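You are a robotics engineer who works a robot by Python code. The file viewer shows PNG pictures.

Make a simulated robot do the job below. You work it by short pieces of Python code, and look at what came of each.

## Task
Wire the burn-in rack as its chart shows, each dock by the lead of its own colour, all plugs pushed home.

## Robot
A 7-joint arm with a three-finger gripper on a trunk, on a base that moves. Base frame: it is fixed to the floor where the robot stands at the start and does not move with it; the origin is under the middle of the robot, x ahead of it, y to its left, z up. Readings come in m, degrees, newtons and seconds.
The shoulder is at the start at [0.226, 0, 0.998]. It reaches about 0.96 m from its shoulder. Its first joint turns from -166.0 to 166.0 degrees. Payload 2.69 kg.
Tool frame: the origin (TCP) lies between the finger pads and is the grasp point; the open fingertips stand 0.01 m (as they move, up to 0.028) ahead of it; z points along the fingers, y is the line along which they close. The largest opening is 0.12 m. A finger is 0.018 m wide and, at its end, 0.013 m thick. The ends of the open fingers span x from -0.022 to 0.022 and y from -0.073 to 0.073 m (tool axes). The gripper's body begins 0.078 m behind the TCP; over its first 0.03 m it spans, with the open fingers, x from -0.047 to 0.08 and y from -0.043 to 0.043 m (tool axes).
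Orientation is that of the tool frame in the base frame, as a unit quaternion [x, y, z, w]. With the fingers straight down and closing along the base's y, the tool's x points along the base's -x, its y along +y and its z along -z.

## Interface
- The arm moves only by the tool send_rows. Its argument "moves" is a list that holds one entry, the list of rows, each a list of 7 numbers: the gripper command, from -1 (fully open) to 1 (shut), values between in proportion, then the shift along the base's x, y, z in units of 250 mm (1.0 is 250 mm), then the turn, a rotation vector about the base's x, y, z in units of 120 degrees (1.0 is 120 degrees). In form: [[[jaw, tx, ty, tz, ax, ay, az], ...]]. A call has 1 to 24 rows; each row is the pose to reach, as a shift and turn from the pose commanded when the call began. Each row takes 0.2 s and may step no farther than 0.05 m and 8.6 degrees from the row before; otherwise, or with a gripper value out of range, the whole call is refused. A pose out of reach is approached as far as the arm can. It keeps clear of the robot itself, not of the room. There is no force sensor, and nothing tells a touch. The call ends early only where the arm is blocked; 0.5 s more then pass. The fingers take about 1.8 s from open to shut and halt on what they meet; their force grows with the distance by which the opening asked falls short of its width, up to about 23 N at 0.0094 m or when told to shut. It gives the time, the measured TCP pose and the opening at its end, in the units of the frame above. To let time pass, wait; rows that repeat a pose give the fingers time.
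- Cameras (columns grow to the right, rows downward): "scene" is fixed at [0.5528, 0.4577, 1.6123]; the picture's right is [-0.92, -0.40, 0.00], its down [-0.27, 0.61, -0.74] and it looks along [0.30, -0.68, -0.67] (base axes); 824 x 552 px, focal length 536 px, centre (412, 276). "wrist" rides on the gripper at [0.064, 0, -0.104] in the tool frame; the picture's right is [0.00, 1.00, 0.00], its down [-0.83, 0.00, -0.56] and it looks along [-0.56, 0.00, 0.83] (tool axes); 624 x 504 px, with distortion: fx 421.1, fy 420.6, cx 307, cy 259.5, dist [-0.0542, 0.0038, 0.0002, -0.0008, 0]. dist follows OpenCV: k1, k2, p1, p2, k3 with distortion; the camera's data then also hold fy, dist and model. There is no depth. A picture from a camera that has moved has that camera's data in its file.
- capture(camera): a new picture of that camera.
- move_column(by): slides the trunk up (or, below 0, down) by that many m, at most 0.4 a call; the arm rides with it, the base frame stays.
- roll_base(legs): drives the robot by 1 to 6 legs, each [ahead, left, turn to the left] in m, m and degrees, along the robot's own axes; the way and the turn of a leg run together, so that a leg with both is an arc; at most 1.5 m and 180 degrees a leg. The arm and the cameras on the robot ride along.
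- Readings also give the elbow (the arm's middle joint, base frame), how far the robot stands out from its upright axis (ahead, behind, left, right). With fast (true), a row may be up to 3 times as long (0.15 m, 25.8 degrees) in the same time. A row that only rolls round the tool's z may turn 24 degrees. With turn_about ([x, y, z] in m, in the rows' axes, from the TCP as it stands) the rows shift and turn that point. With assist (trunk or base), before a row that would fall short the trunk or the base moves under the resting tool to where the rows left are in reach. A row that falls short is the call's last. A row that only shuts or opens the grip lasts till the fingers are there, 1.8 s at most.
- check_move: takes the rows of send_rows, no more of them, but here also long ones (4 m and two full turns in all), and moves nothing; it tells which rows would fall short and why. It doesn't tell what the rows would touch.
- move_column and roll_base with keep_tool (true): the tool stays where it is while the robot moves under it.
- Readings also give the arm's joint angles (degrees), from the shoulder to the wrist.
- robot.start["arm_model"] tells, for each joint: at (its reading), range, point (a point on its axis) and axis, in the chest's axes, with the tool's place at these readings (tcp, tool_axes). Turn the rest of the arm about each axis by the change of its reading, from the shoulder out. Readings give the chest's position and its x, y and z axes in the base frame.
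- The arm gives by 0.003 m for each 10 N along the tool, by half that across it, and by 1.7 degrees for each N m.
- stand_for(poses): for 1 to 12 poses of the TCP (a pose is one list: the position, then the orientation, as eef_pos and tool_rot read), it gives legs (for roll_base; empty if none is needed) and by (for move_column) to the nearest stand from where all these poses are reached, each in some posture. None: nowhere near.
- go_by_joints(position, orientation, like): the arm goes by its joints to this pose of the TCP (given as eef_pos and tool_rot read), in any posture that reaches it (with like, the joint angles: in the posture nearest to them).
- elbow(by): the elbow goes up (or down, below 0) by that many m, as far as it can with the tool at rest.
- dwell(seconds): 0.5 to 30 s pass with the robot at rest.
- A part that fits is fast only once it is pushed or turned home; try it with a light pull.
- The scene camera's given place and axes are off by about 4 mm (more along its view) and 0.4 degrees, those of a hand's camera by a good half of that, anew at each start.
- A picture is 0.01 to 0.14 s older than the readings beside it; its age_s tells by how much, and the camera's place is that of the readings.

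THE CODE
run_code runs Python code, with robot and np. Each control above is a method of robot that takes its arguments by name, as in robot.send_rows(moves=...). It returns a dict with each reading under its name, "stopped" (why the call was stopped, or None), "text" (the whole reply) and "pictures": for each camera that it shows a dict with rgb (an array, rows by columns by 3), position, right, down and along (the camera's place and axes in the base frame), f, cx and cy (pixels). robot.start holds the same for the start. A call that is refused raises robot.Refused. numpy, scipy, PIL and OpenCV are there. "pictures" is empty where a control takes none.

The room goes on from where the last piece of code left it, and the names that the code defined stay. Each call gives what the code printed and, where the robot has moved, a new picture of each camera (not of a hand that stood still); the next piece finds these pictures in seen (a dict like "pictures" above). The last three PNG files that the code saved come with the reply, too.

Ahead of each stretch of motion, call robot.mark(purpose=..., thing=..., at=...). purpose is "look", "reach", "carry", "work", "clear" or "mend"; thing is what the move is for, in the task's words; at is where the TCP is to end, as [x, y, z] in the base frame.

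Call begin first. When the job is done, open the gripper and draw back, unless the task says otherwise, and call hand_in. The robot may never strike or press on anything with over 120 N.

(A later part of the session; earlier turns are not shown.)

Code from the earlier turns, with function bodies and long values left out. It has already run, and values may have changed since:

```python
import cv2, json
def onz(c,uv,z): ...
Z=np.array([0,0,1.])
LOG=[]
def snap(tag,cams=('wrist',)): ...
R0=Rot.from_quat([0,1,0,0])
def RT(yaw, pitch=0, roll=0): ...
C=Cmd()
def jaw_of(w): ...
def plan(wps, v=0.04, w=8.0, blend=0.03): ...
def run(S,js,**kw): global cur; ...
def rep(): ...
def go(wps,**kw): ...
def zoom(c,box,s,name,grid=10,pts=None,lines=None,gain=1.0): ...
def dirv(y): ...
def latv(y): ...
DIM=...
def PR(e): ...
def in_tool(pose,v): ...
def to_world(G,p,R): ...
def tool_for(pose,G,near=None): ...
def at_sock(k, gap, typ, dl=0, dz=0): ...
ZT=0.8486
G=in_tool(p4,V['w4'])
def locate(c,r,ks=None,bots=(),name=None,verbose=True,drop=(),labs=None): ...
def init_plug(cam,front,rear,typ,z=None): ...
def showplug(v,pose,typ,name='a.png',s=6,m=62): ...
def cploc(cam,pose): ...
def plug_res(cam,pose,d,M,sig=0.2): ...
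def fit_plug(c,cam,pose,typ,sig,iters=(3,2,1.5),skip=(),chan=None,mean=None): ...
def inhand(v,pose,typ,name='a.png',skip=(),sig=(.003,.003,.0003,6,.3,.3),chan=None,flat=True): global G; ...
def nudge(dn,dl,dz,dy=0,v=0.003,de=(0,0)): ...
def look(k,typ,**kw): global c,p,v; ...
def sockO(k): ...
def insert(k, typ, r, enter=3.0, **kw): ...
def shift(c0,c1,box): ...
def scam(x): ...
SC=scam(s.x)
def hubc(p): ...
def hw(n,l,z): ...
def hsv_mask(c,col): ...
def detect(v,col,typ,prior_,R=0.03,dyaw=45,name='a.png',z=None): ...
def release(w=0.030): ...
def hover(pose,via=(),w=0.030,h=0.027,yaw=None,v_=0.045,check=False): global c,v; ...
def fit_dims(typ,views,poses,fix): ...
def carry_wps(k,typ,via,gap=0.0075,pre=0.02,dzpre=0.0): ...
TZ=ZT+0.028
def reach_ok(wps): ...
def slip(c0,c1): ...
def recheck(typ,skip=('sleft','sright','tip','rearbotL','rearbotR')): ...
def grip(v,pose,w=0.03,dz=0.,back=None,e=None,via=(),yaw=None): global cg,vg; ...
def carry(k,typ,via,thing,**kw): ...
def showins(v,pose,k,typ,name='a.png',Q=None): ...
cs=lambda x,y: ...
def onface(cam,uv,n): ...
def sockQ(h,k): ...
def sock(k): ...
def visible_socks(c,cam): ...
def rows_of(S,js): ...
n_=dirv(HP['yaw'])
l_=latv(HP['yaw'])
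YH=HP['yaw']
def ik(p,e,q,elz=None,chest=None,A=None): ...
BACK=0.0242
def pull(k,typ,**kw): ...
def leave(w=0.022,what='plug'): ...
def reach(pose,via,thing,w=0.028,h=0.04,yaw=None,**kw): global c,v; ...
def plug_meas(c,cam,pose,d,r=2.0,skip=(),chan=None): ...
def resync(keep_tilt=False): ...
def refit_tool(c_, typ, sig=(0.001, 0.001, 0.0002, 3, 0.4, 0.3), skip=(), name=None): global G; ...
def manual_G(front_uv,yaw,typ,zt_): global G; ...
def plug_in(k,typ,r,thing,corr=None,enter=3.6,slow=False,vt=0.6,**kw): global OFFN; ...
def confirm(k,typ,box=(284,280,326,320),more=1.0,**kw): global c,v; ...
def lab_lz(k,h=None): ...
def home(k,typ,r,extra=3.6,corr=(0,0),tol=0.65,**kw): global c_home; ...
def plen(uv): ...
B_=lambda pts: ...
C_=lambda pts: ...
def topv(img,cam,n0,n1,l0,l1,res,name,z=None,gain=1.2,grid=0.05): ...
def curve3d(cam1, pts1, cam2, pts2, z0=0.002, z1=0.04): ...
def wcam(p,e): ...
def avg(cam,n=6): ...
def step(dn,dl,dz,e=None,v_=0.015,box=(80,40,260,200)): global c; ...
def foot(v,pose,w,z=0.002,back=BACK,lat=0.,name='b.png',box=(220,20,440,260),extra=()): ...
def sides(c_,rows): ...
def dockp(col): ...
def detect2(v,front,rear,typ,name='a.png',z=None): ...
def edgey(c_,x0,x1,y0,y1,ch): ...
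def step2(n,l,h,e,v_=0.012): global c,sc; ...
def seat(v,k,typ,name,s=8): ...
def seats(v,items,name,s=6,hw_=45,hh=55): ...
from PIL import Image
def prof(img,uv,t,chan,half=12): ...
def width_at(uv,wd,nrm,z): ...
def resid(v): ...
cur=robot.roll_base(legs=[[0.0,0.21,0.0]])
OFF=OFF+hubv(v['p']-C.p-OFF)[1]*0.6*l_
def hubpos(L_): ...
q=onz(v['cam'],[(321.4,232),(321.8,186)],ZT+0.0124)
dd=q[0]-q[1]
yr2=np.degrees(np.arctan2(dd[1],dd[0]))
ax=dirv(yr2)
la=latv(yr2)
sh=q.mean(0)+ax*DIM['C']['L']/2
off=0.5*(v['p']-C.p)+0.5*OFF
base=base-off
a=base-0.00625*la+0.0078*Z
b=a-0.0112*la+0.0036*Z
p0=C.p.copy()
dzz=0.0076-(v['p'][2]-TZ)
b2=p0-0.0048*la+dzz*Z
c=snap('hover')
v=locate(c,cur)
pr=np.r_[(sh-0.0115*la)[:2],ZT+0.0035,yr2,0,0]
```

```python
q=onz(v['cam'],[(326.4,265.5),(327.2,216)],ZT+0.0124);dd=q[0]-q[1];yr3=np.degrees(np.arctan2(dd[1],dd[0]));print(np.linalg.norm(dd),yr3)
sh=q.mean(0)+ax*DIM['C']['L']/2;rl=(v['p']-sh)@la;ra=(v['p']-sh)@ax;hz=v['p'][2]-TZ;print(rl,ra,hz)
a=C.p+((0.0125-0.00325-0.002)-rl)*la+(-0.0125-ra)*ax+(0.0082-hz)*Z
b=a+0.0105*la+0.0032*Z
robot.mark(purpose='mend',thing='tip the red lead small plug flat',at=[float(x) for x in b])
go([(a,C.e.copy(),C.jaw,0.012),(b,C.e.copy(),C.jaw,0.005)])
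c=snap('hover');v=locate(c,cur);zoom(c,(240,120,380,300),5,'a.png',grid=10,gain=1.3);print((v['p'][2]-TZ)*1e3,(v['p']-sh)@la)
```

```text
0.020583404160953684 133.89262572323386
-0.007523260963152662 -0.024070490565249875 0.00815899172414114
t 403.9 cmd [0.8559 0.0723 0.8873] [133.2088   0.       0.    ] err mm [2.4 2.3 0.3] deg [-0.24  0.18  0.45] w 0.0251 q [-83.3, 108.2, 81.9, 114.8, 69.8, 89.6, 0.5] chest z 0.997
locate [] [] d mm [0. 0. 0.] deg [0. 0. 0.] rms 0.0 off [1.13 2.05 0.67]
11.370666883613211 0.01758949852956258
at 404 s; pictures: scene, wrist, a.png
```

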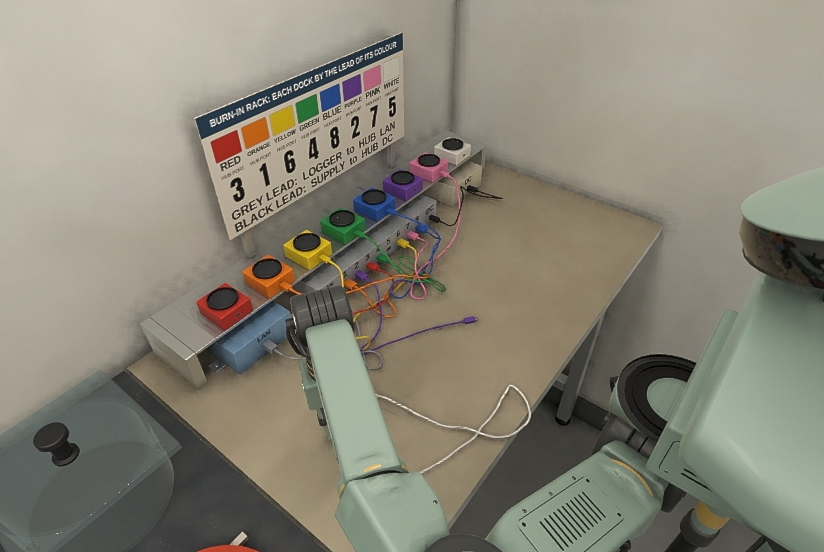

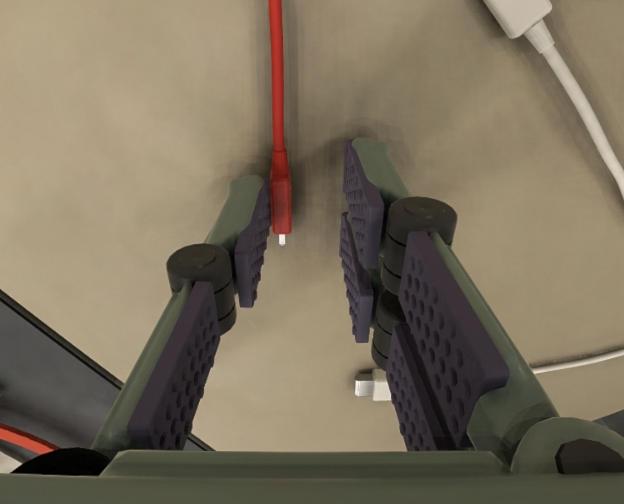

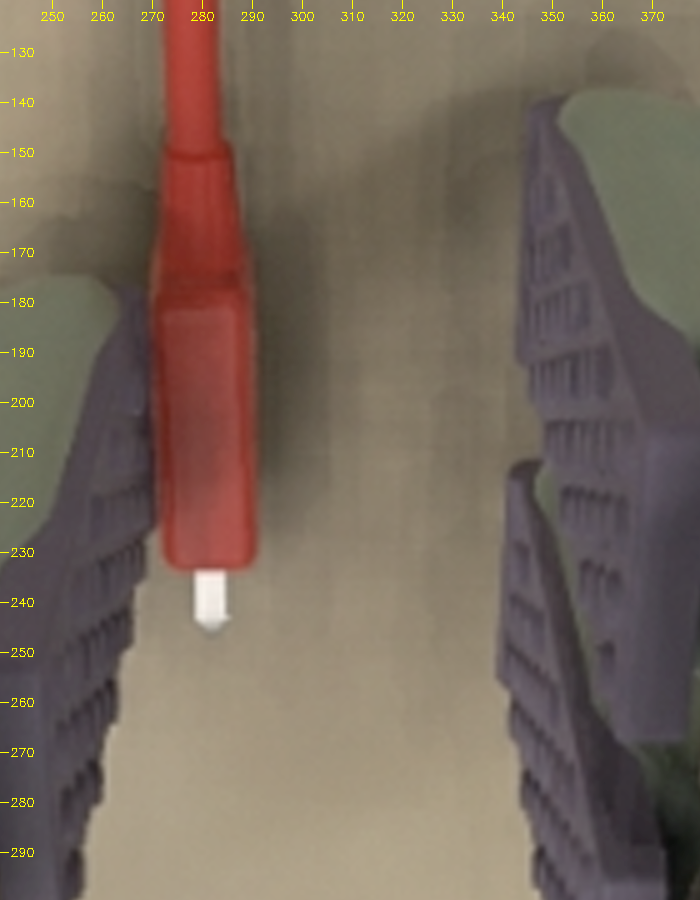

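```python
tiles=[]
sc=[i for i,L_ in enumerate(LOG) if L_['cam']=='scene'];print(sc)
for i in [x for x in sc if x<174][-8:]:
    L_=LOG[i];t=zoom(L_,(170,270,440,520),1.4,None,grid=0,gain=1.2)
    cv2.putText(t,'%d %s'%(i,np.round(hubpos(L_)[:2],2)),(5,20),0,0.55,(255,255,0),1);tiles.append(t)
Image.fromarray(np.vstack([np.hstack(tiles[:4]),np.hstack(tiles[4:])])).save('a.png')
zoom(LOG[176],(180,310,400,480),6,'b.png',grid=10,gain=1.2)
zoom(robot.start['pictures']['scene'],(230,200,560,480),4,'c.png',grid=20,gain=1.2)
```

```text
[1, 25, 50, 51, 52, 53, 54, 55, 56, 58, 59, 60, 61, 62, 63, 64, 71, 78, 81, 88, 91, 92, 93, 94, 95, 96, 97, 98, 99, 100, 101, 102, 103, 104, 105, 106, 107, 108, 109, 110, 111, 115, 117, 118, 120, 124, 126, 128, 136, 144, 148, 158, 167, 171, 173, 175, 176, 177, 179, 182, 184, 188, 198, 207, 209, 215, 218, 220, 227, 230, 232, 234, 236, 241]
at 404 s; pictures: a.png, b.png, c.png
```

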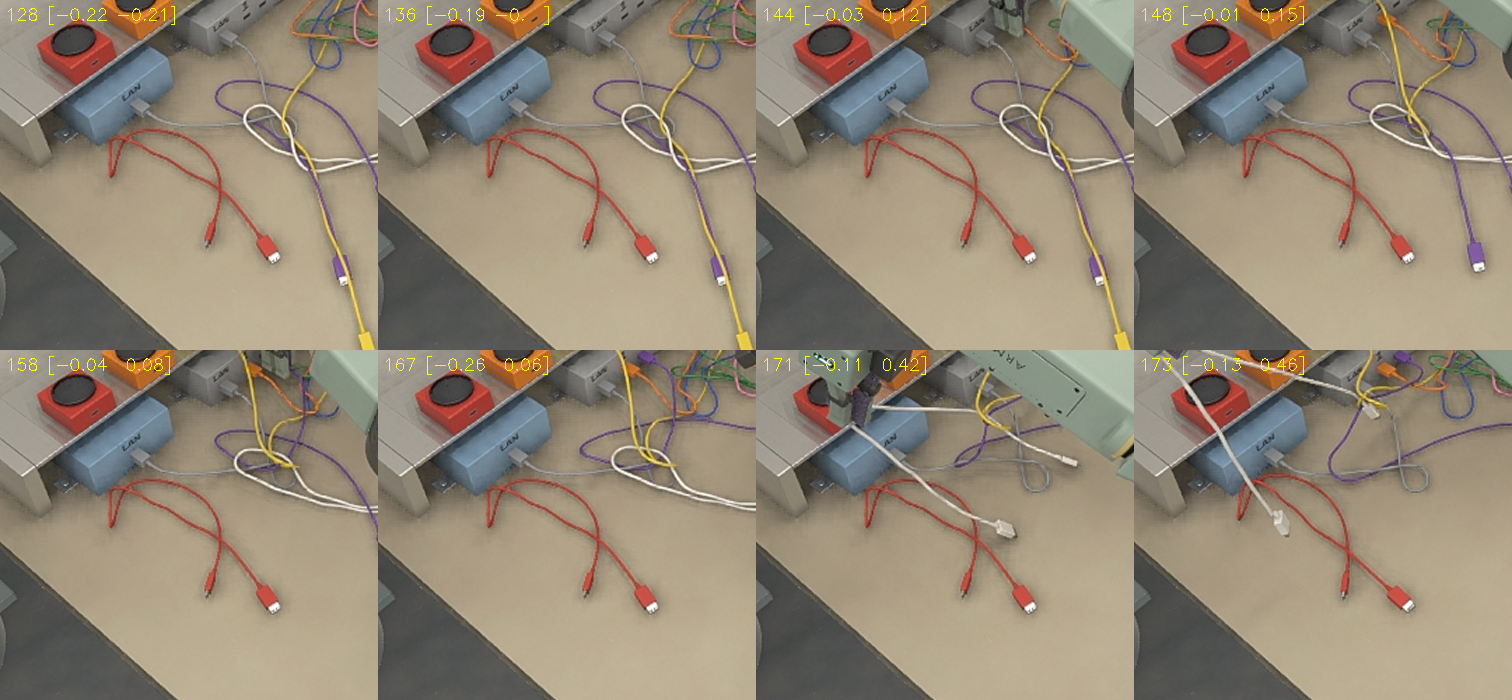

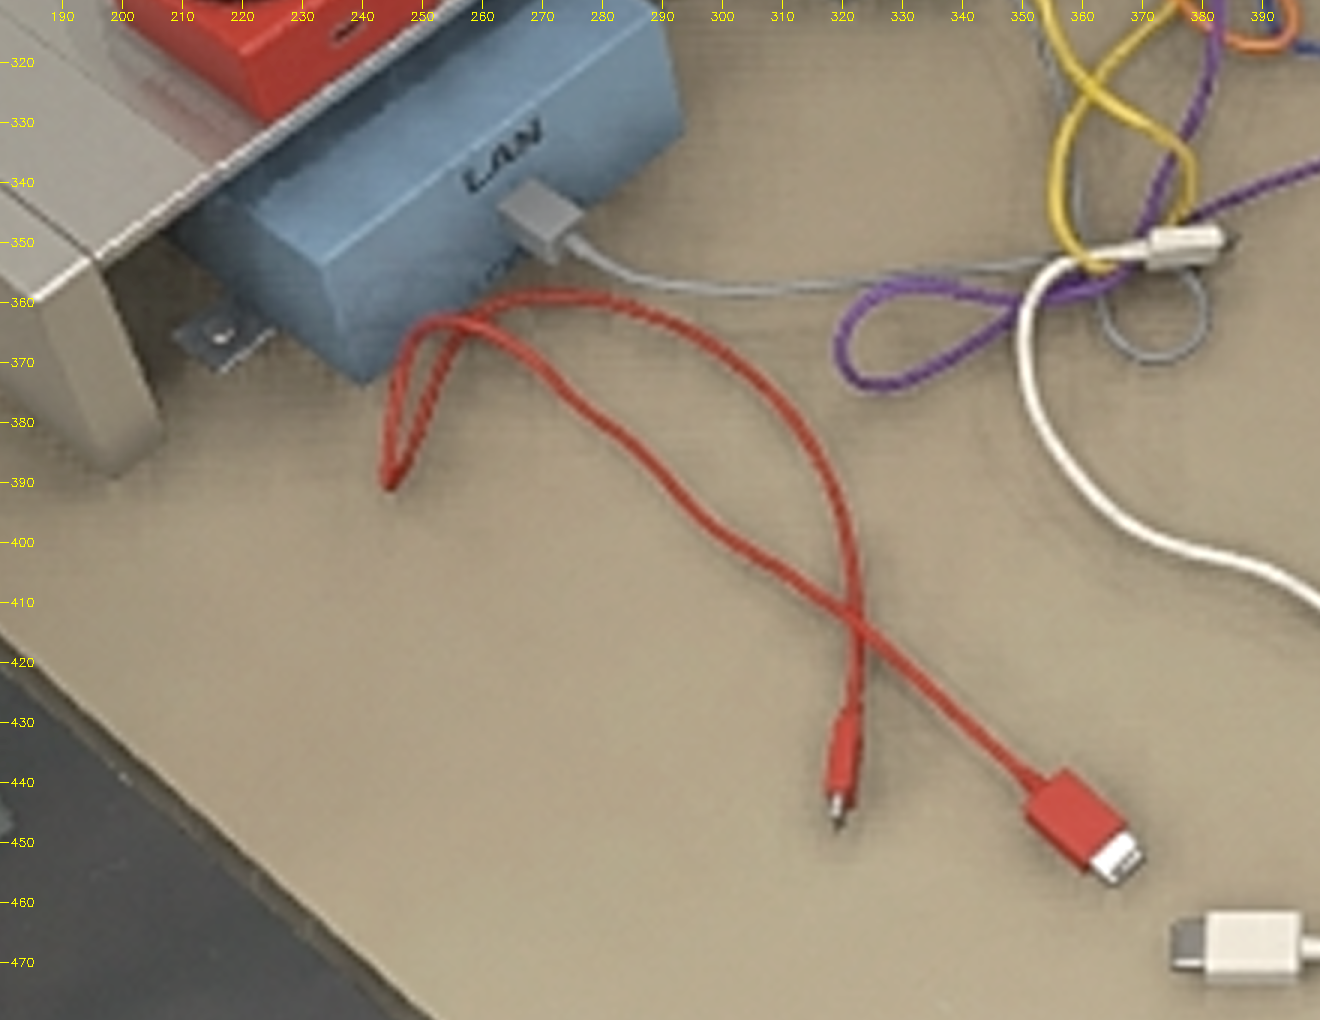

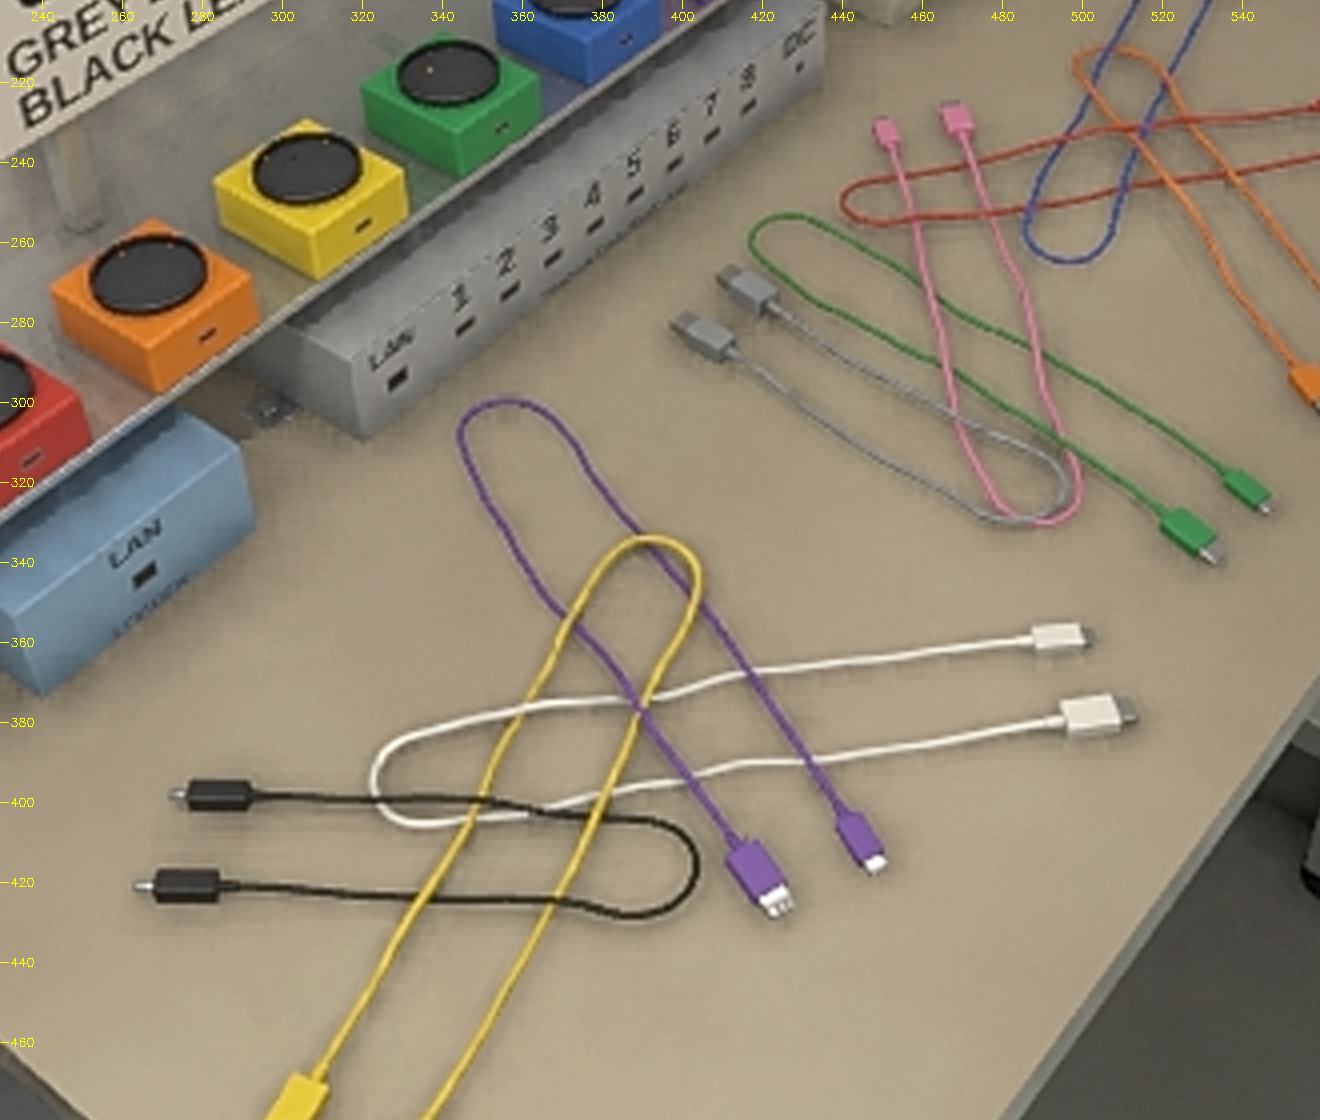

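```python
print('elbow',hubc(np.array(cur['elbow'])),cur['elbow'][2]-ZT)
c=avg('wrist',6);zoom(c,(0,230,320,470),4,'a.png',grid=20,gain=1.4)
st=robot.start['pictures']['scene'];zoom(st,(0,340,360,552),4,'b.png',grid=20,gain=1.3)
for nm,uv in [('lid corner',(180,440)),('lid knob',(52,437)),('orange thing',(225,548)),('white bit',(238,538))]:
    print(nm,[np.round(hubc(onz(SC,[uv],ZT+z)[0])[:2],3) for z in (0,0.05,0.1)])
Lw=LOG[233];zoom(Lw,(0,0,624,330),2.2,'c.png',grid=50,gain=1.2)
```

```text
elbow [-0.5462  0.5419  0.2402] 0.26560000000000006
lid corner [array([-0.028,  0.537]), array([-0.066,  0.546]), array([-0.103,  0.555])]
lid knob [array([0.139, 0.659]), array([0.09, 0.66]), array([0.041, 0.661])]
orange thing [array([-0.219,  0.596]), array([-0.244,  0.601]), array([-0.27 ,  0.606])]
white bit [array([-0.222,  0.577]), array([-0.248,  0.583]), array([-0.273,  0.59 ])]
at 404 s; pictures: a.png, b.png, c.png
```

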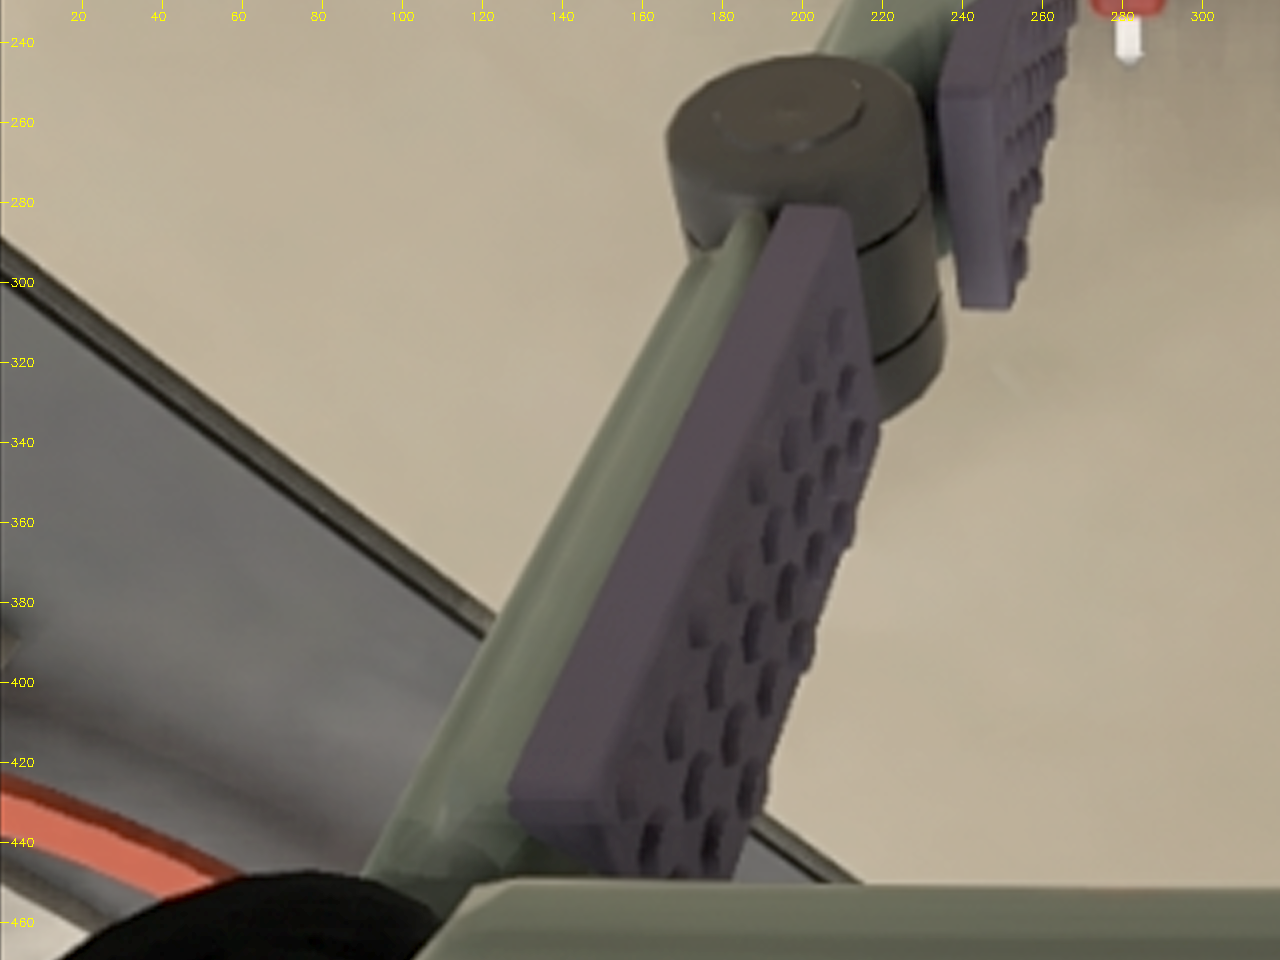

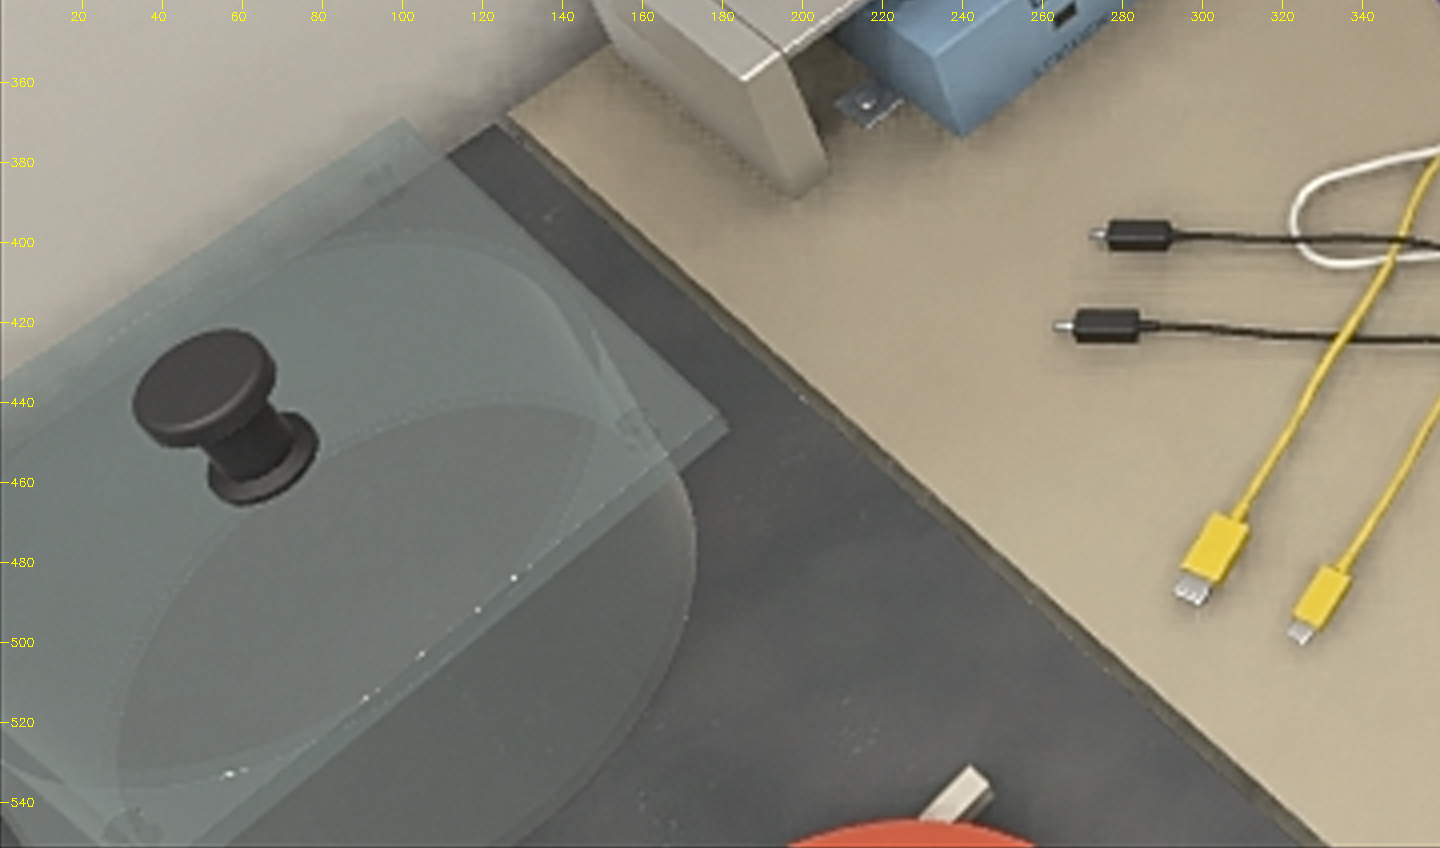

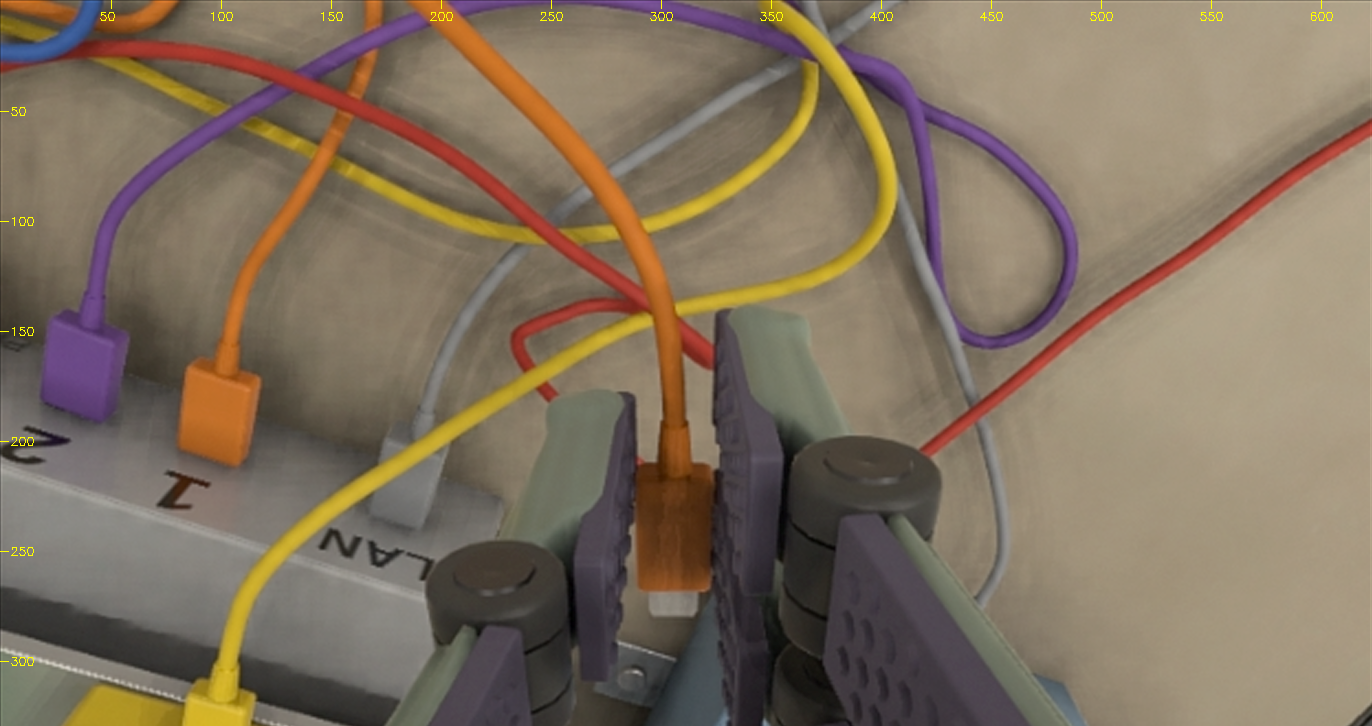

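```python
pts=np.array([(737,848),(700,790),(640,705),(600,655),(555,610),(520,560),(490,505),(465,455),(461,430),(475,408),(510,400),(545,412),(575,445),(605,490),(650,545),(700,605),(750,675),(800,750),(842,812)])/4+[230,200]
P_=onz(SC,pts,ZT+0.002);print('purple free length',np.linalg.norm(np.diff(P_,axis=0),axis=1).sum())
pts=np.array([(1060,722),(940,740),(820,762),(740,765),(640,785),(540,810),(440,826),(395,818),(374,785),(385,748),(430,725),(530,705),(660,697),(730,678),(850,665),(1030,641)])/4+[230,200]
P_=onz(SC,pts,ZT+0.002);print('white free length',np.linalg.norm(np.diff(P_,axis=0),axis=1).sum())
print(DIM['A'])
```

```text
purple free length 0.6148668187171018
white free length 0.6231326906162548
{'L': 0.023155101229557055, 'W': 0.01570121650578497, 'H': 0.008025423492087416, 'sl': 0.0086, 'sw': 0.011422398226058204, 'sh': 0.004496683452457226}
at 404 s; pictures: none, as the robot has not moved
```

```python
zoom(LOG[218],(352,378,392,408),18,'a.png',grid=5,gain=1.0)
# reach tests for the stand to the right (targets shifted instead of the base)
def test_from(dn,dl,items):
    for nm,pos,yw_ in items:
        q=pos-dn*n_-dl*l_
        S,js=plan([(np.r_[C.p[:2],TZ+0.13],C.e[0],0),(np.r_[q[:2],TZ+0.13],yw_,0),(q,yw_,0)],v=0.3,w=45)
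        t=robot.check_move(moves=[rows_of(S,js)])['text'];print(dn,dl,nm,'OK' if 'every row is in reach' in t else t[:260])
Gc=G
items=[('white dock',tool_for(at_sock('white',-0.012,'C'),G,YH)[0],YH),('port5',tool_for(at_sock('5',-0.014,'A'),G,YH)[0],YH),('port2',tool_for(at_sock('2',-0.014,'A'),G,YH)[0],YH)]
for dn,dl in [(0,-0.30),(0.03,-0.28),(0.06,-0.24)]: test_from(dn,dl,items)
```

```text
0 -0.3 white dock OK
0 -0.3 port5 OK
0 -0.3 port2 OK
0.03 -0.28 white dock OK
0.03 -0.28 port5 OK
0.03 -0.28 port2 OK
0.06 -0.24 white dock OK
0.06 -0.24 port5 OK
0.06 -0.24 port2 OK
at 404 s; pictures: scene, wrist, a.png
```

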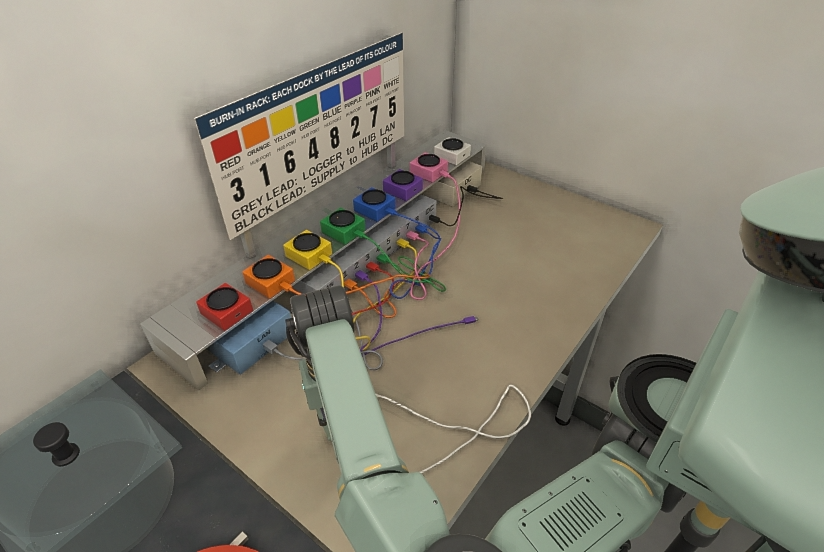

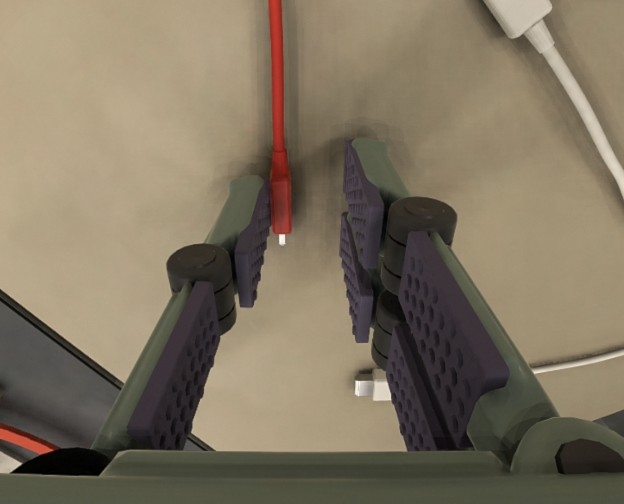

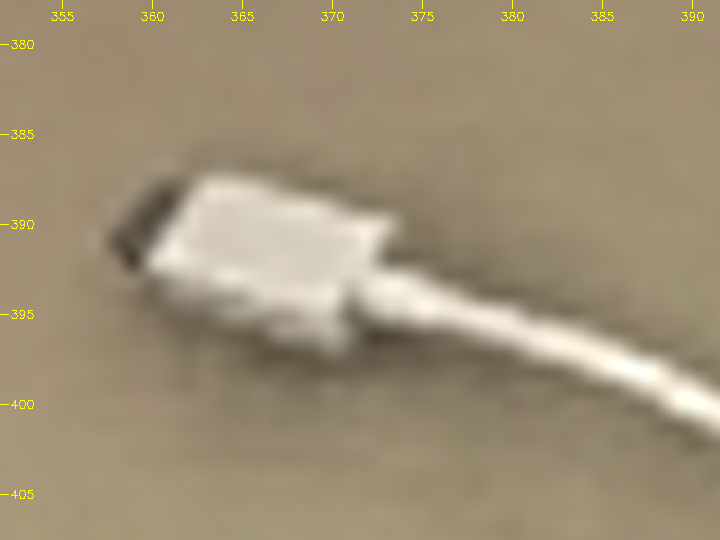

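```python
pose=init_plug(SC,(361.3,390),(372,392.5),'C');print(pose,hubc(pose))
yw=pose[3]
via0=[(C.p-0.002*la+0.02*Z,C.e.copy(),C.jaw,0.025),(hw(-0.23,0.33,TZ+0.055),[65,0,0],jaw_of(0.025))]
reach(pose,via0,'white lead small plug',w=0.025,h=0.035,yaw=yw)
try: pose=detect(v,'white','C',pose)
except Exception as e: print(e);zoom(c,(240,120,380,280),6,'a.png',grid=10,gain=1.0)
```

```text
[ 0.8711 -0.0117  0.8521  8.6254  0.      0.    ] [-0.1939  0.2916 -0.022 ]
t 407.9 cmd [ 0.8461 -0.0178  0.9122] [8.6254 0.     0.    ] err mm [3.1 2.3 0.2] deg [-0.14  0.4   0.77] w 0.0251 q [-70.8, 102.9, 74.2, 116.4, 71.9, 98.5, 109.1] chest z 0.9969
locate [] [] d mm [0. 0. 0.] deg [0. 0. 0.] rms 0.0 off [1.64 2.43 0.39]
detect white C score 0.45 [ 0.8702 -0.0123  0.852  -5.1076 -0.1023  0.0025] fit 2.09 hub [-0.1946  0.2909]
at 408 s; pictures: scene, wrist, a.png
```

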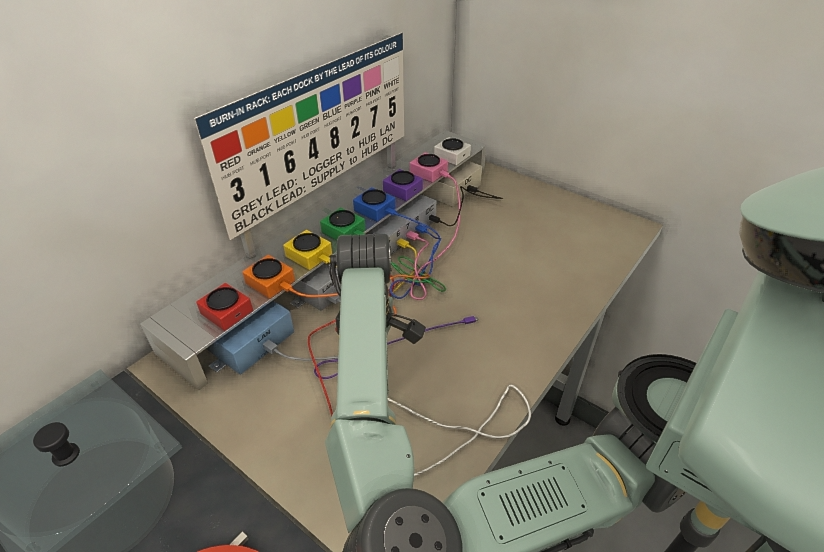

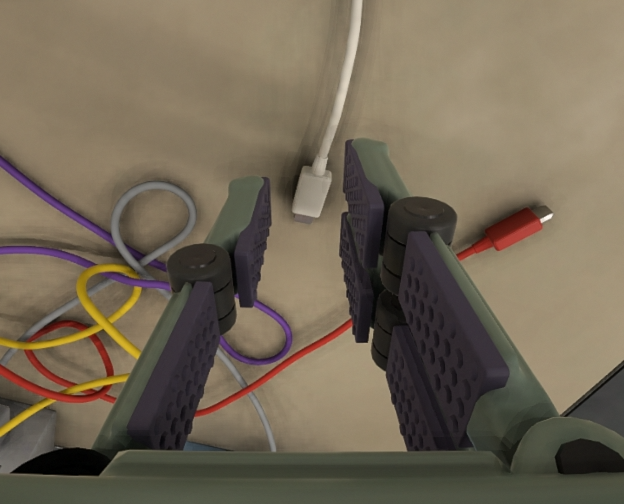

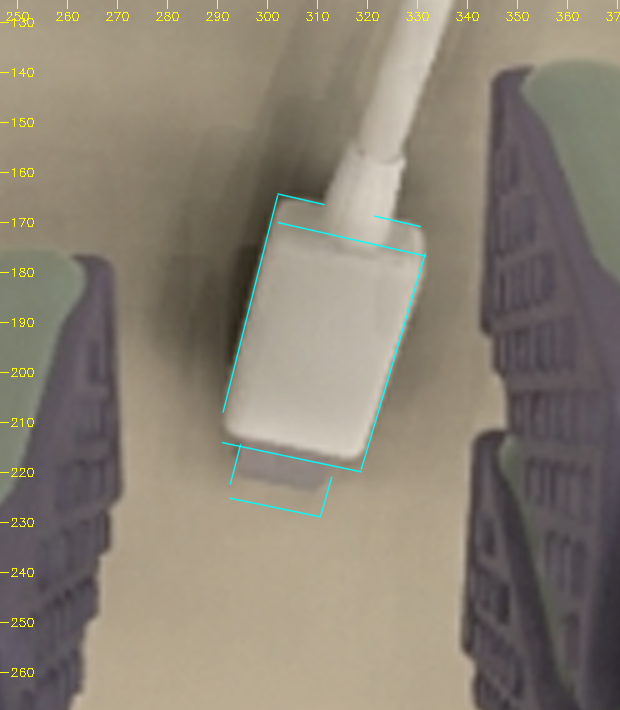

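```python
c=avg('wrist',8);v=locate(c,cur)
for pit in (-10,-16,10,16):
    p0=pose.copy();p0[4]=pit;p0[:2]-=0.001*dirv(pose[3])[:2]
    p_,e_=fit_plug(v['c'],v['cam'],p0,'C',[.003,.003,.0005,4,6,4],iters=(3.5,2,1.5));print(pit,p_,p_[2]-ZT,e_)
```

```text
locate [] [] d mm [0. 0. 0.] deg [0. 0. 0.] rms 0.0 off [1.64 2.43 0.39]
-10 [  0.8687  -0.0124   0.8515  -4.9294 -12.8402   0.4145] 0.0029399990608329762 1.4684427284244144
-16 [  0.8687  -0.0124   0.8516  -4.9225 -12.8868   0.45  ] 0.0029608055006564715 1.4633559820141804
10 [  0.8688  -0.0124   0.8515  -4.966  -12.7236   0.2742] 0.0028645371581336176 1.4344033153356552
16 [ 0.8706 -0.0122  0.8514 -6.7251 18.8645 -2.857 ] 0.002824271827554181 1.8982097706818186
at 408 s; pictures: none, as the robot has not moved
```

```python
p0=pose.copy();p0[4]=-12
pose,e_=fit_plug(v['c'],v['cam'],p0,'C',[.003,.003,.0005,4,6,4],iters=(3.5,2,1.5));showplug(v,pose,'C','a.png',s=6)
print(pose,PR(pose[3:]).apply([1,0,0]))
zoom(c,(0,140,300,460),4,'b.png',grid=20,gain=1.2)
```

```text
[  0.8687  -0.0124   0.8515  -4.9246 -12.8412   0.4373] [ 0.9714 -0.0837 -0.2223]
at 408 s; pictures: a.png, b.png
```

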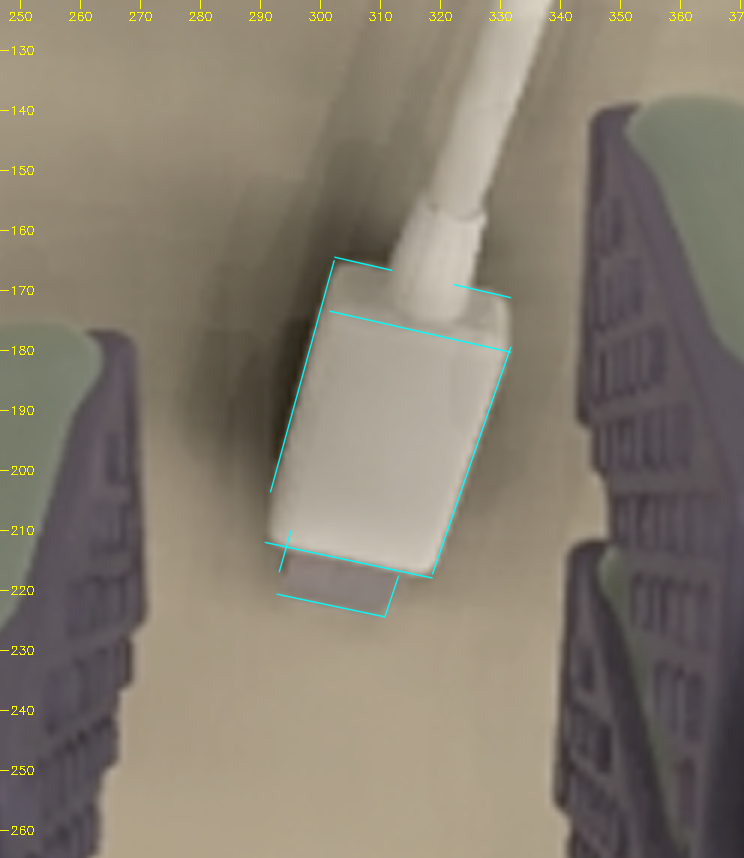

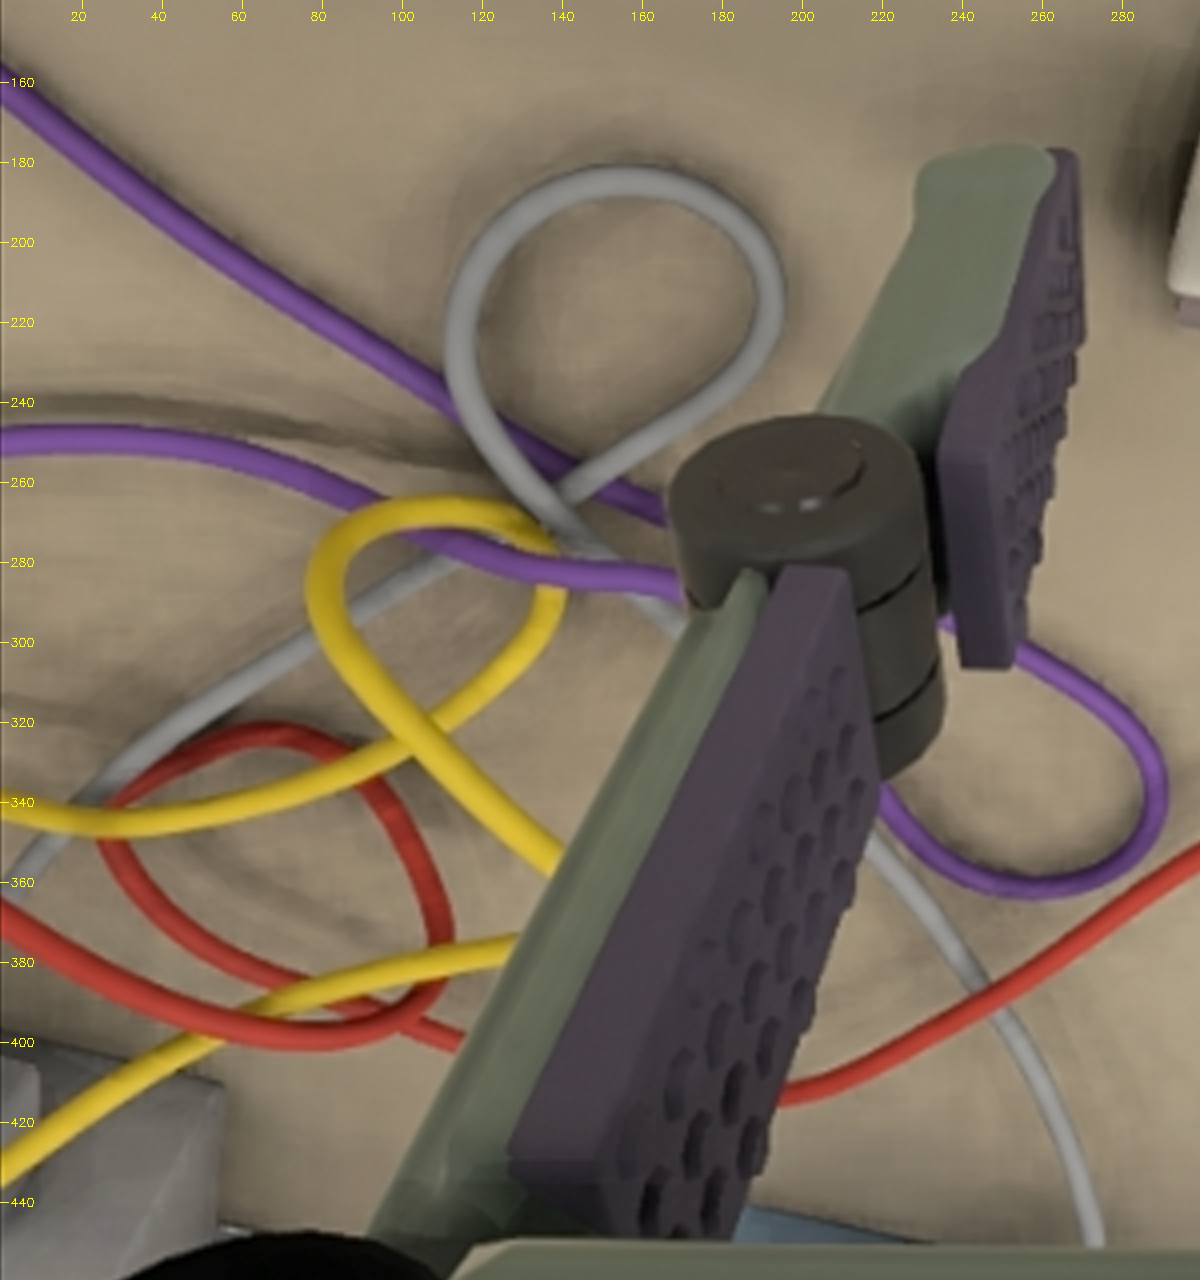

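```python
Gstd=(np.array([-0.0242,0,0.0258]),G[1]);print(to_world(Gstd,np.zeros(3),R0))
pw=pose.copy();pw[5]=0;pw[2]=ZT+0.0033
tp,te=tool_for(pw,Gstd);te[2]=0;print(tp,te,hubc(tp))
Rt=RT(*te);print('front corner height',(tp+Rt.apply([-0.022,0,0.028]))[2]-ZT)
off=0.5*(v['p']-C.p)+0.5*OFF+np.array([0,0,0.0006]);print(off)
p_=tp-off;zt=Rt.apply([0,0,1]);j=jaw_of(0.025)
wp=[(p_-0.015*zt,te,j,0.015),(p_,te,j,0.008)]
assert reach_ok(wp)
S,js=plan(wp);S=np.vstack([S,S[-1]]);js=js+[1.0]
run(S,js);rep();cg=snap('grip');vg=locate(cg,cur)
p0=to_world(Gstd,vg['p'],vg['R'])
pz,e_=fit_plug(vg['c'],vg['cam'],p0,'C',[.003,.003,.0004,3,4,.5]);G=in_tool(pz,vg)
print('in hand',np.round(G[0]*1e3,2),np.round(to_world(G,np.zeros(3),R0)[3:],2),pz[2]-ZT,e_);showplug(vg,pz,'C','b.png')
```

```text
[ 0.0242  0.     -0.0258  0.0384 -0.206  -0.2471]
[ 0.8508 -0.011   0.8824] [ -4.9648 -12.6354   0.    ] [-0.2137  0.2876  0.0083]
front corner height 0.0016343028493251976
[0.0016 0.0022 0.0008]
t 410.0 cmd [ 0.8492 -0.0132  0.8816] [ -4.9648 -12.6354   0.    ] err mm [2.6 1.1 0.5] deg [-0.07  0.2   0.37] w 0.0126 q [-66.7, 105.7, 84.2, 107.8, 63.8, 98.7, 128.4] chest z 0.9973
locate [] [] d mm [0. 0. 0.] deg [0. 0. 0.] rms 0.0 off [2.27 1.58 1.04]
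in hand [-23.25  -0.35  25.52] [-1.25  1.93 -0.02] 0.004084674364145946 1.370349737304093
at 410 s; pictures: scene, wrist, b.png
```

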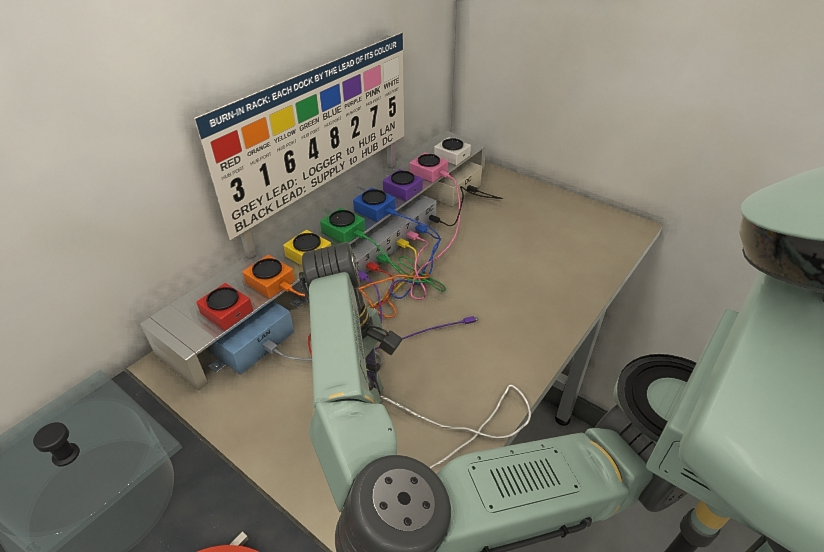

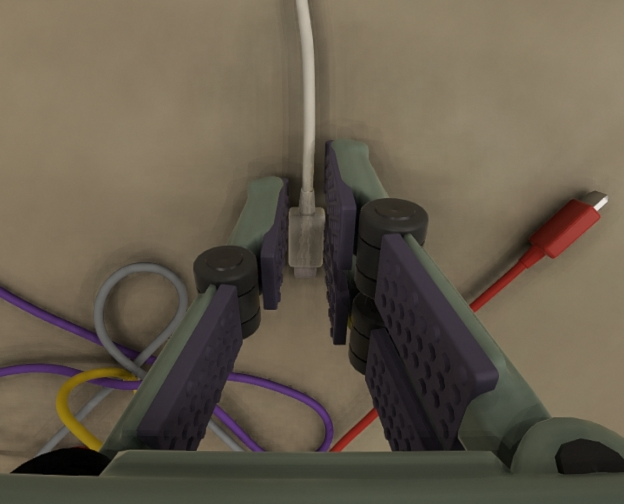

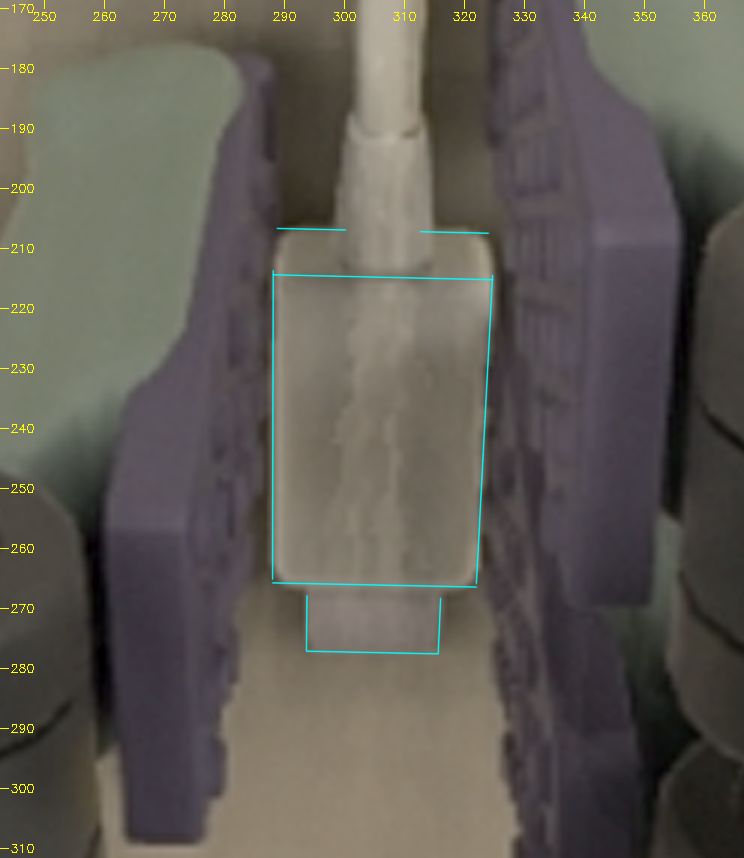

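```python
pz2=pz.copy();pz2[4]-=0.8;pz2[3]+=0.5;G=in_tool(pz2,vg)
pc_=tool_for(at_sock('white',0.0075,'C'),G,YH)[0]
robot.mark(purpose='carry',thing='white lead small plug',at=[float(x) for x in pc_])
wp=[(C.p+0.03*Z-0.004*n_,[-7,-7,0],1,0.03),(hw(-0.24,0.26,TZ+0.068),[-14,0,0],1),(hw(-0.265,0.2,TZ+0.075),[-20,0,0],1)]
assert reach_ok(wp)
go(wp,v=0.046,w=8.3)
cur=robot.roll_base(legs=[[0.0,-0.30,0.0]]);print(cur['stopped'],cur['robot x, y, heading'],hubc(np.array(cur['chest position'])))
c=resync()
s_=avg('scene',4);topv(s_,SC,-0.48,0.05,-0.45,0.52,0.0008,'c.png')
```

```text
t 411.4 cmd [ 0.7803 -0.084   0.9516] [-20.   0.   0.] err mm [1.  0.3 1.2] deg [-0.17  0.01  0.58] w 0.0126 q [-67.4, 111.6, 68.9, 123.1, 60.8, 95.0, 125.3] chest z 0.9974
None [0.1459, -0.2367, -13.6] [-0.7224 -0.0945  0.1242]
resync [ 0.709  -0.375   0.9524] [-19.9227  -0.0793   0.4514] [0.1459, -0.2367, -13.6] [-0.2658 -0.0996  0.0783]
at 415 s; pictures: scene, wrist, c.png
```

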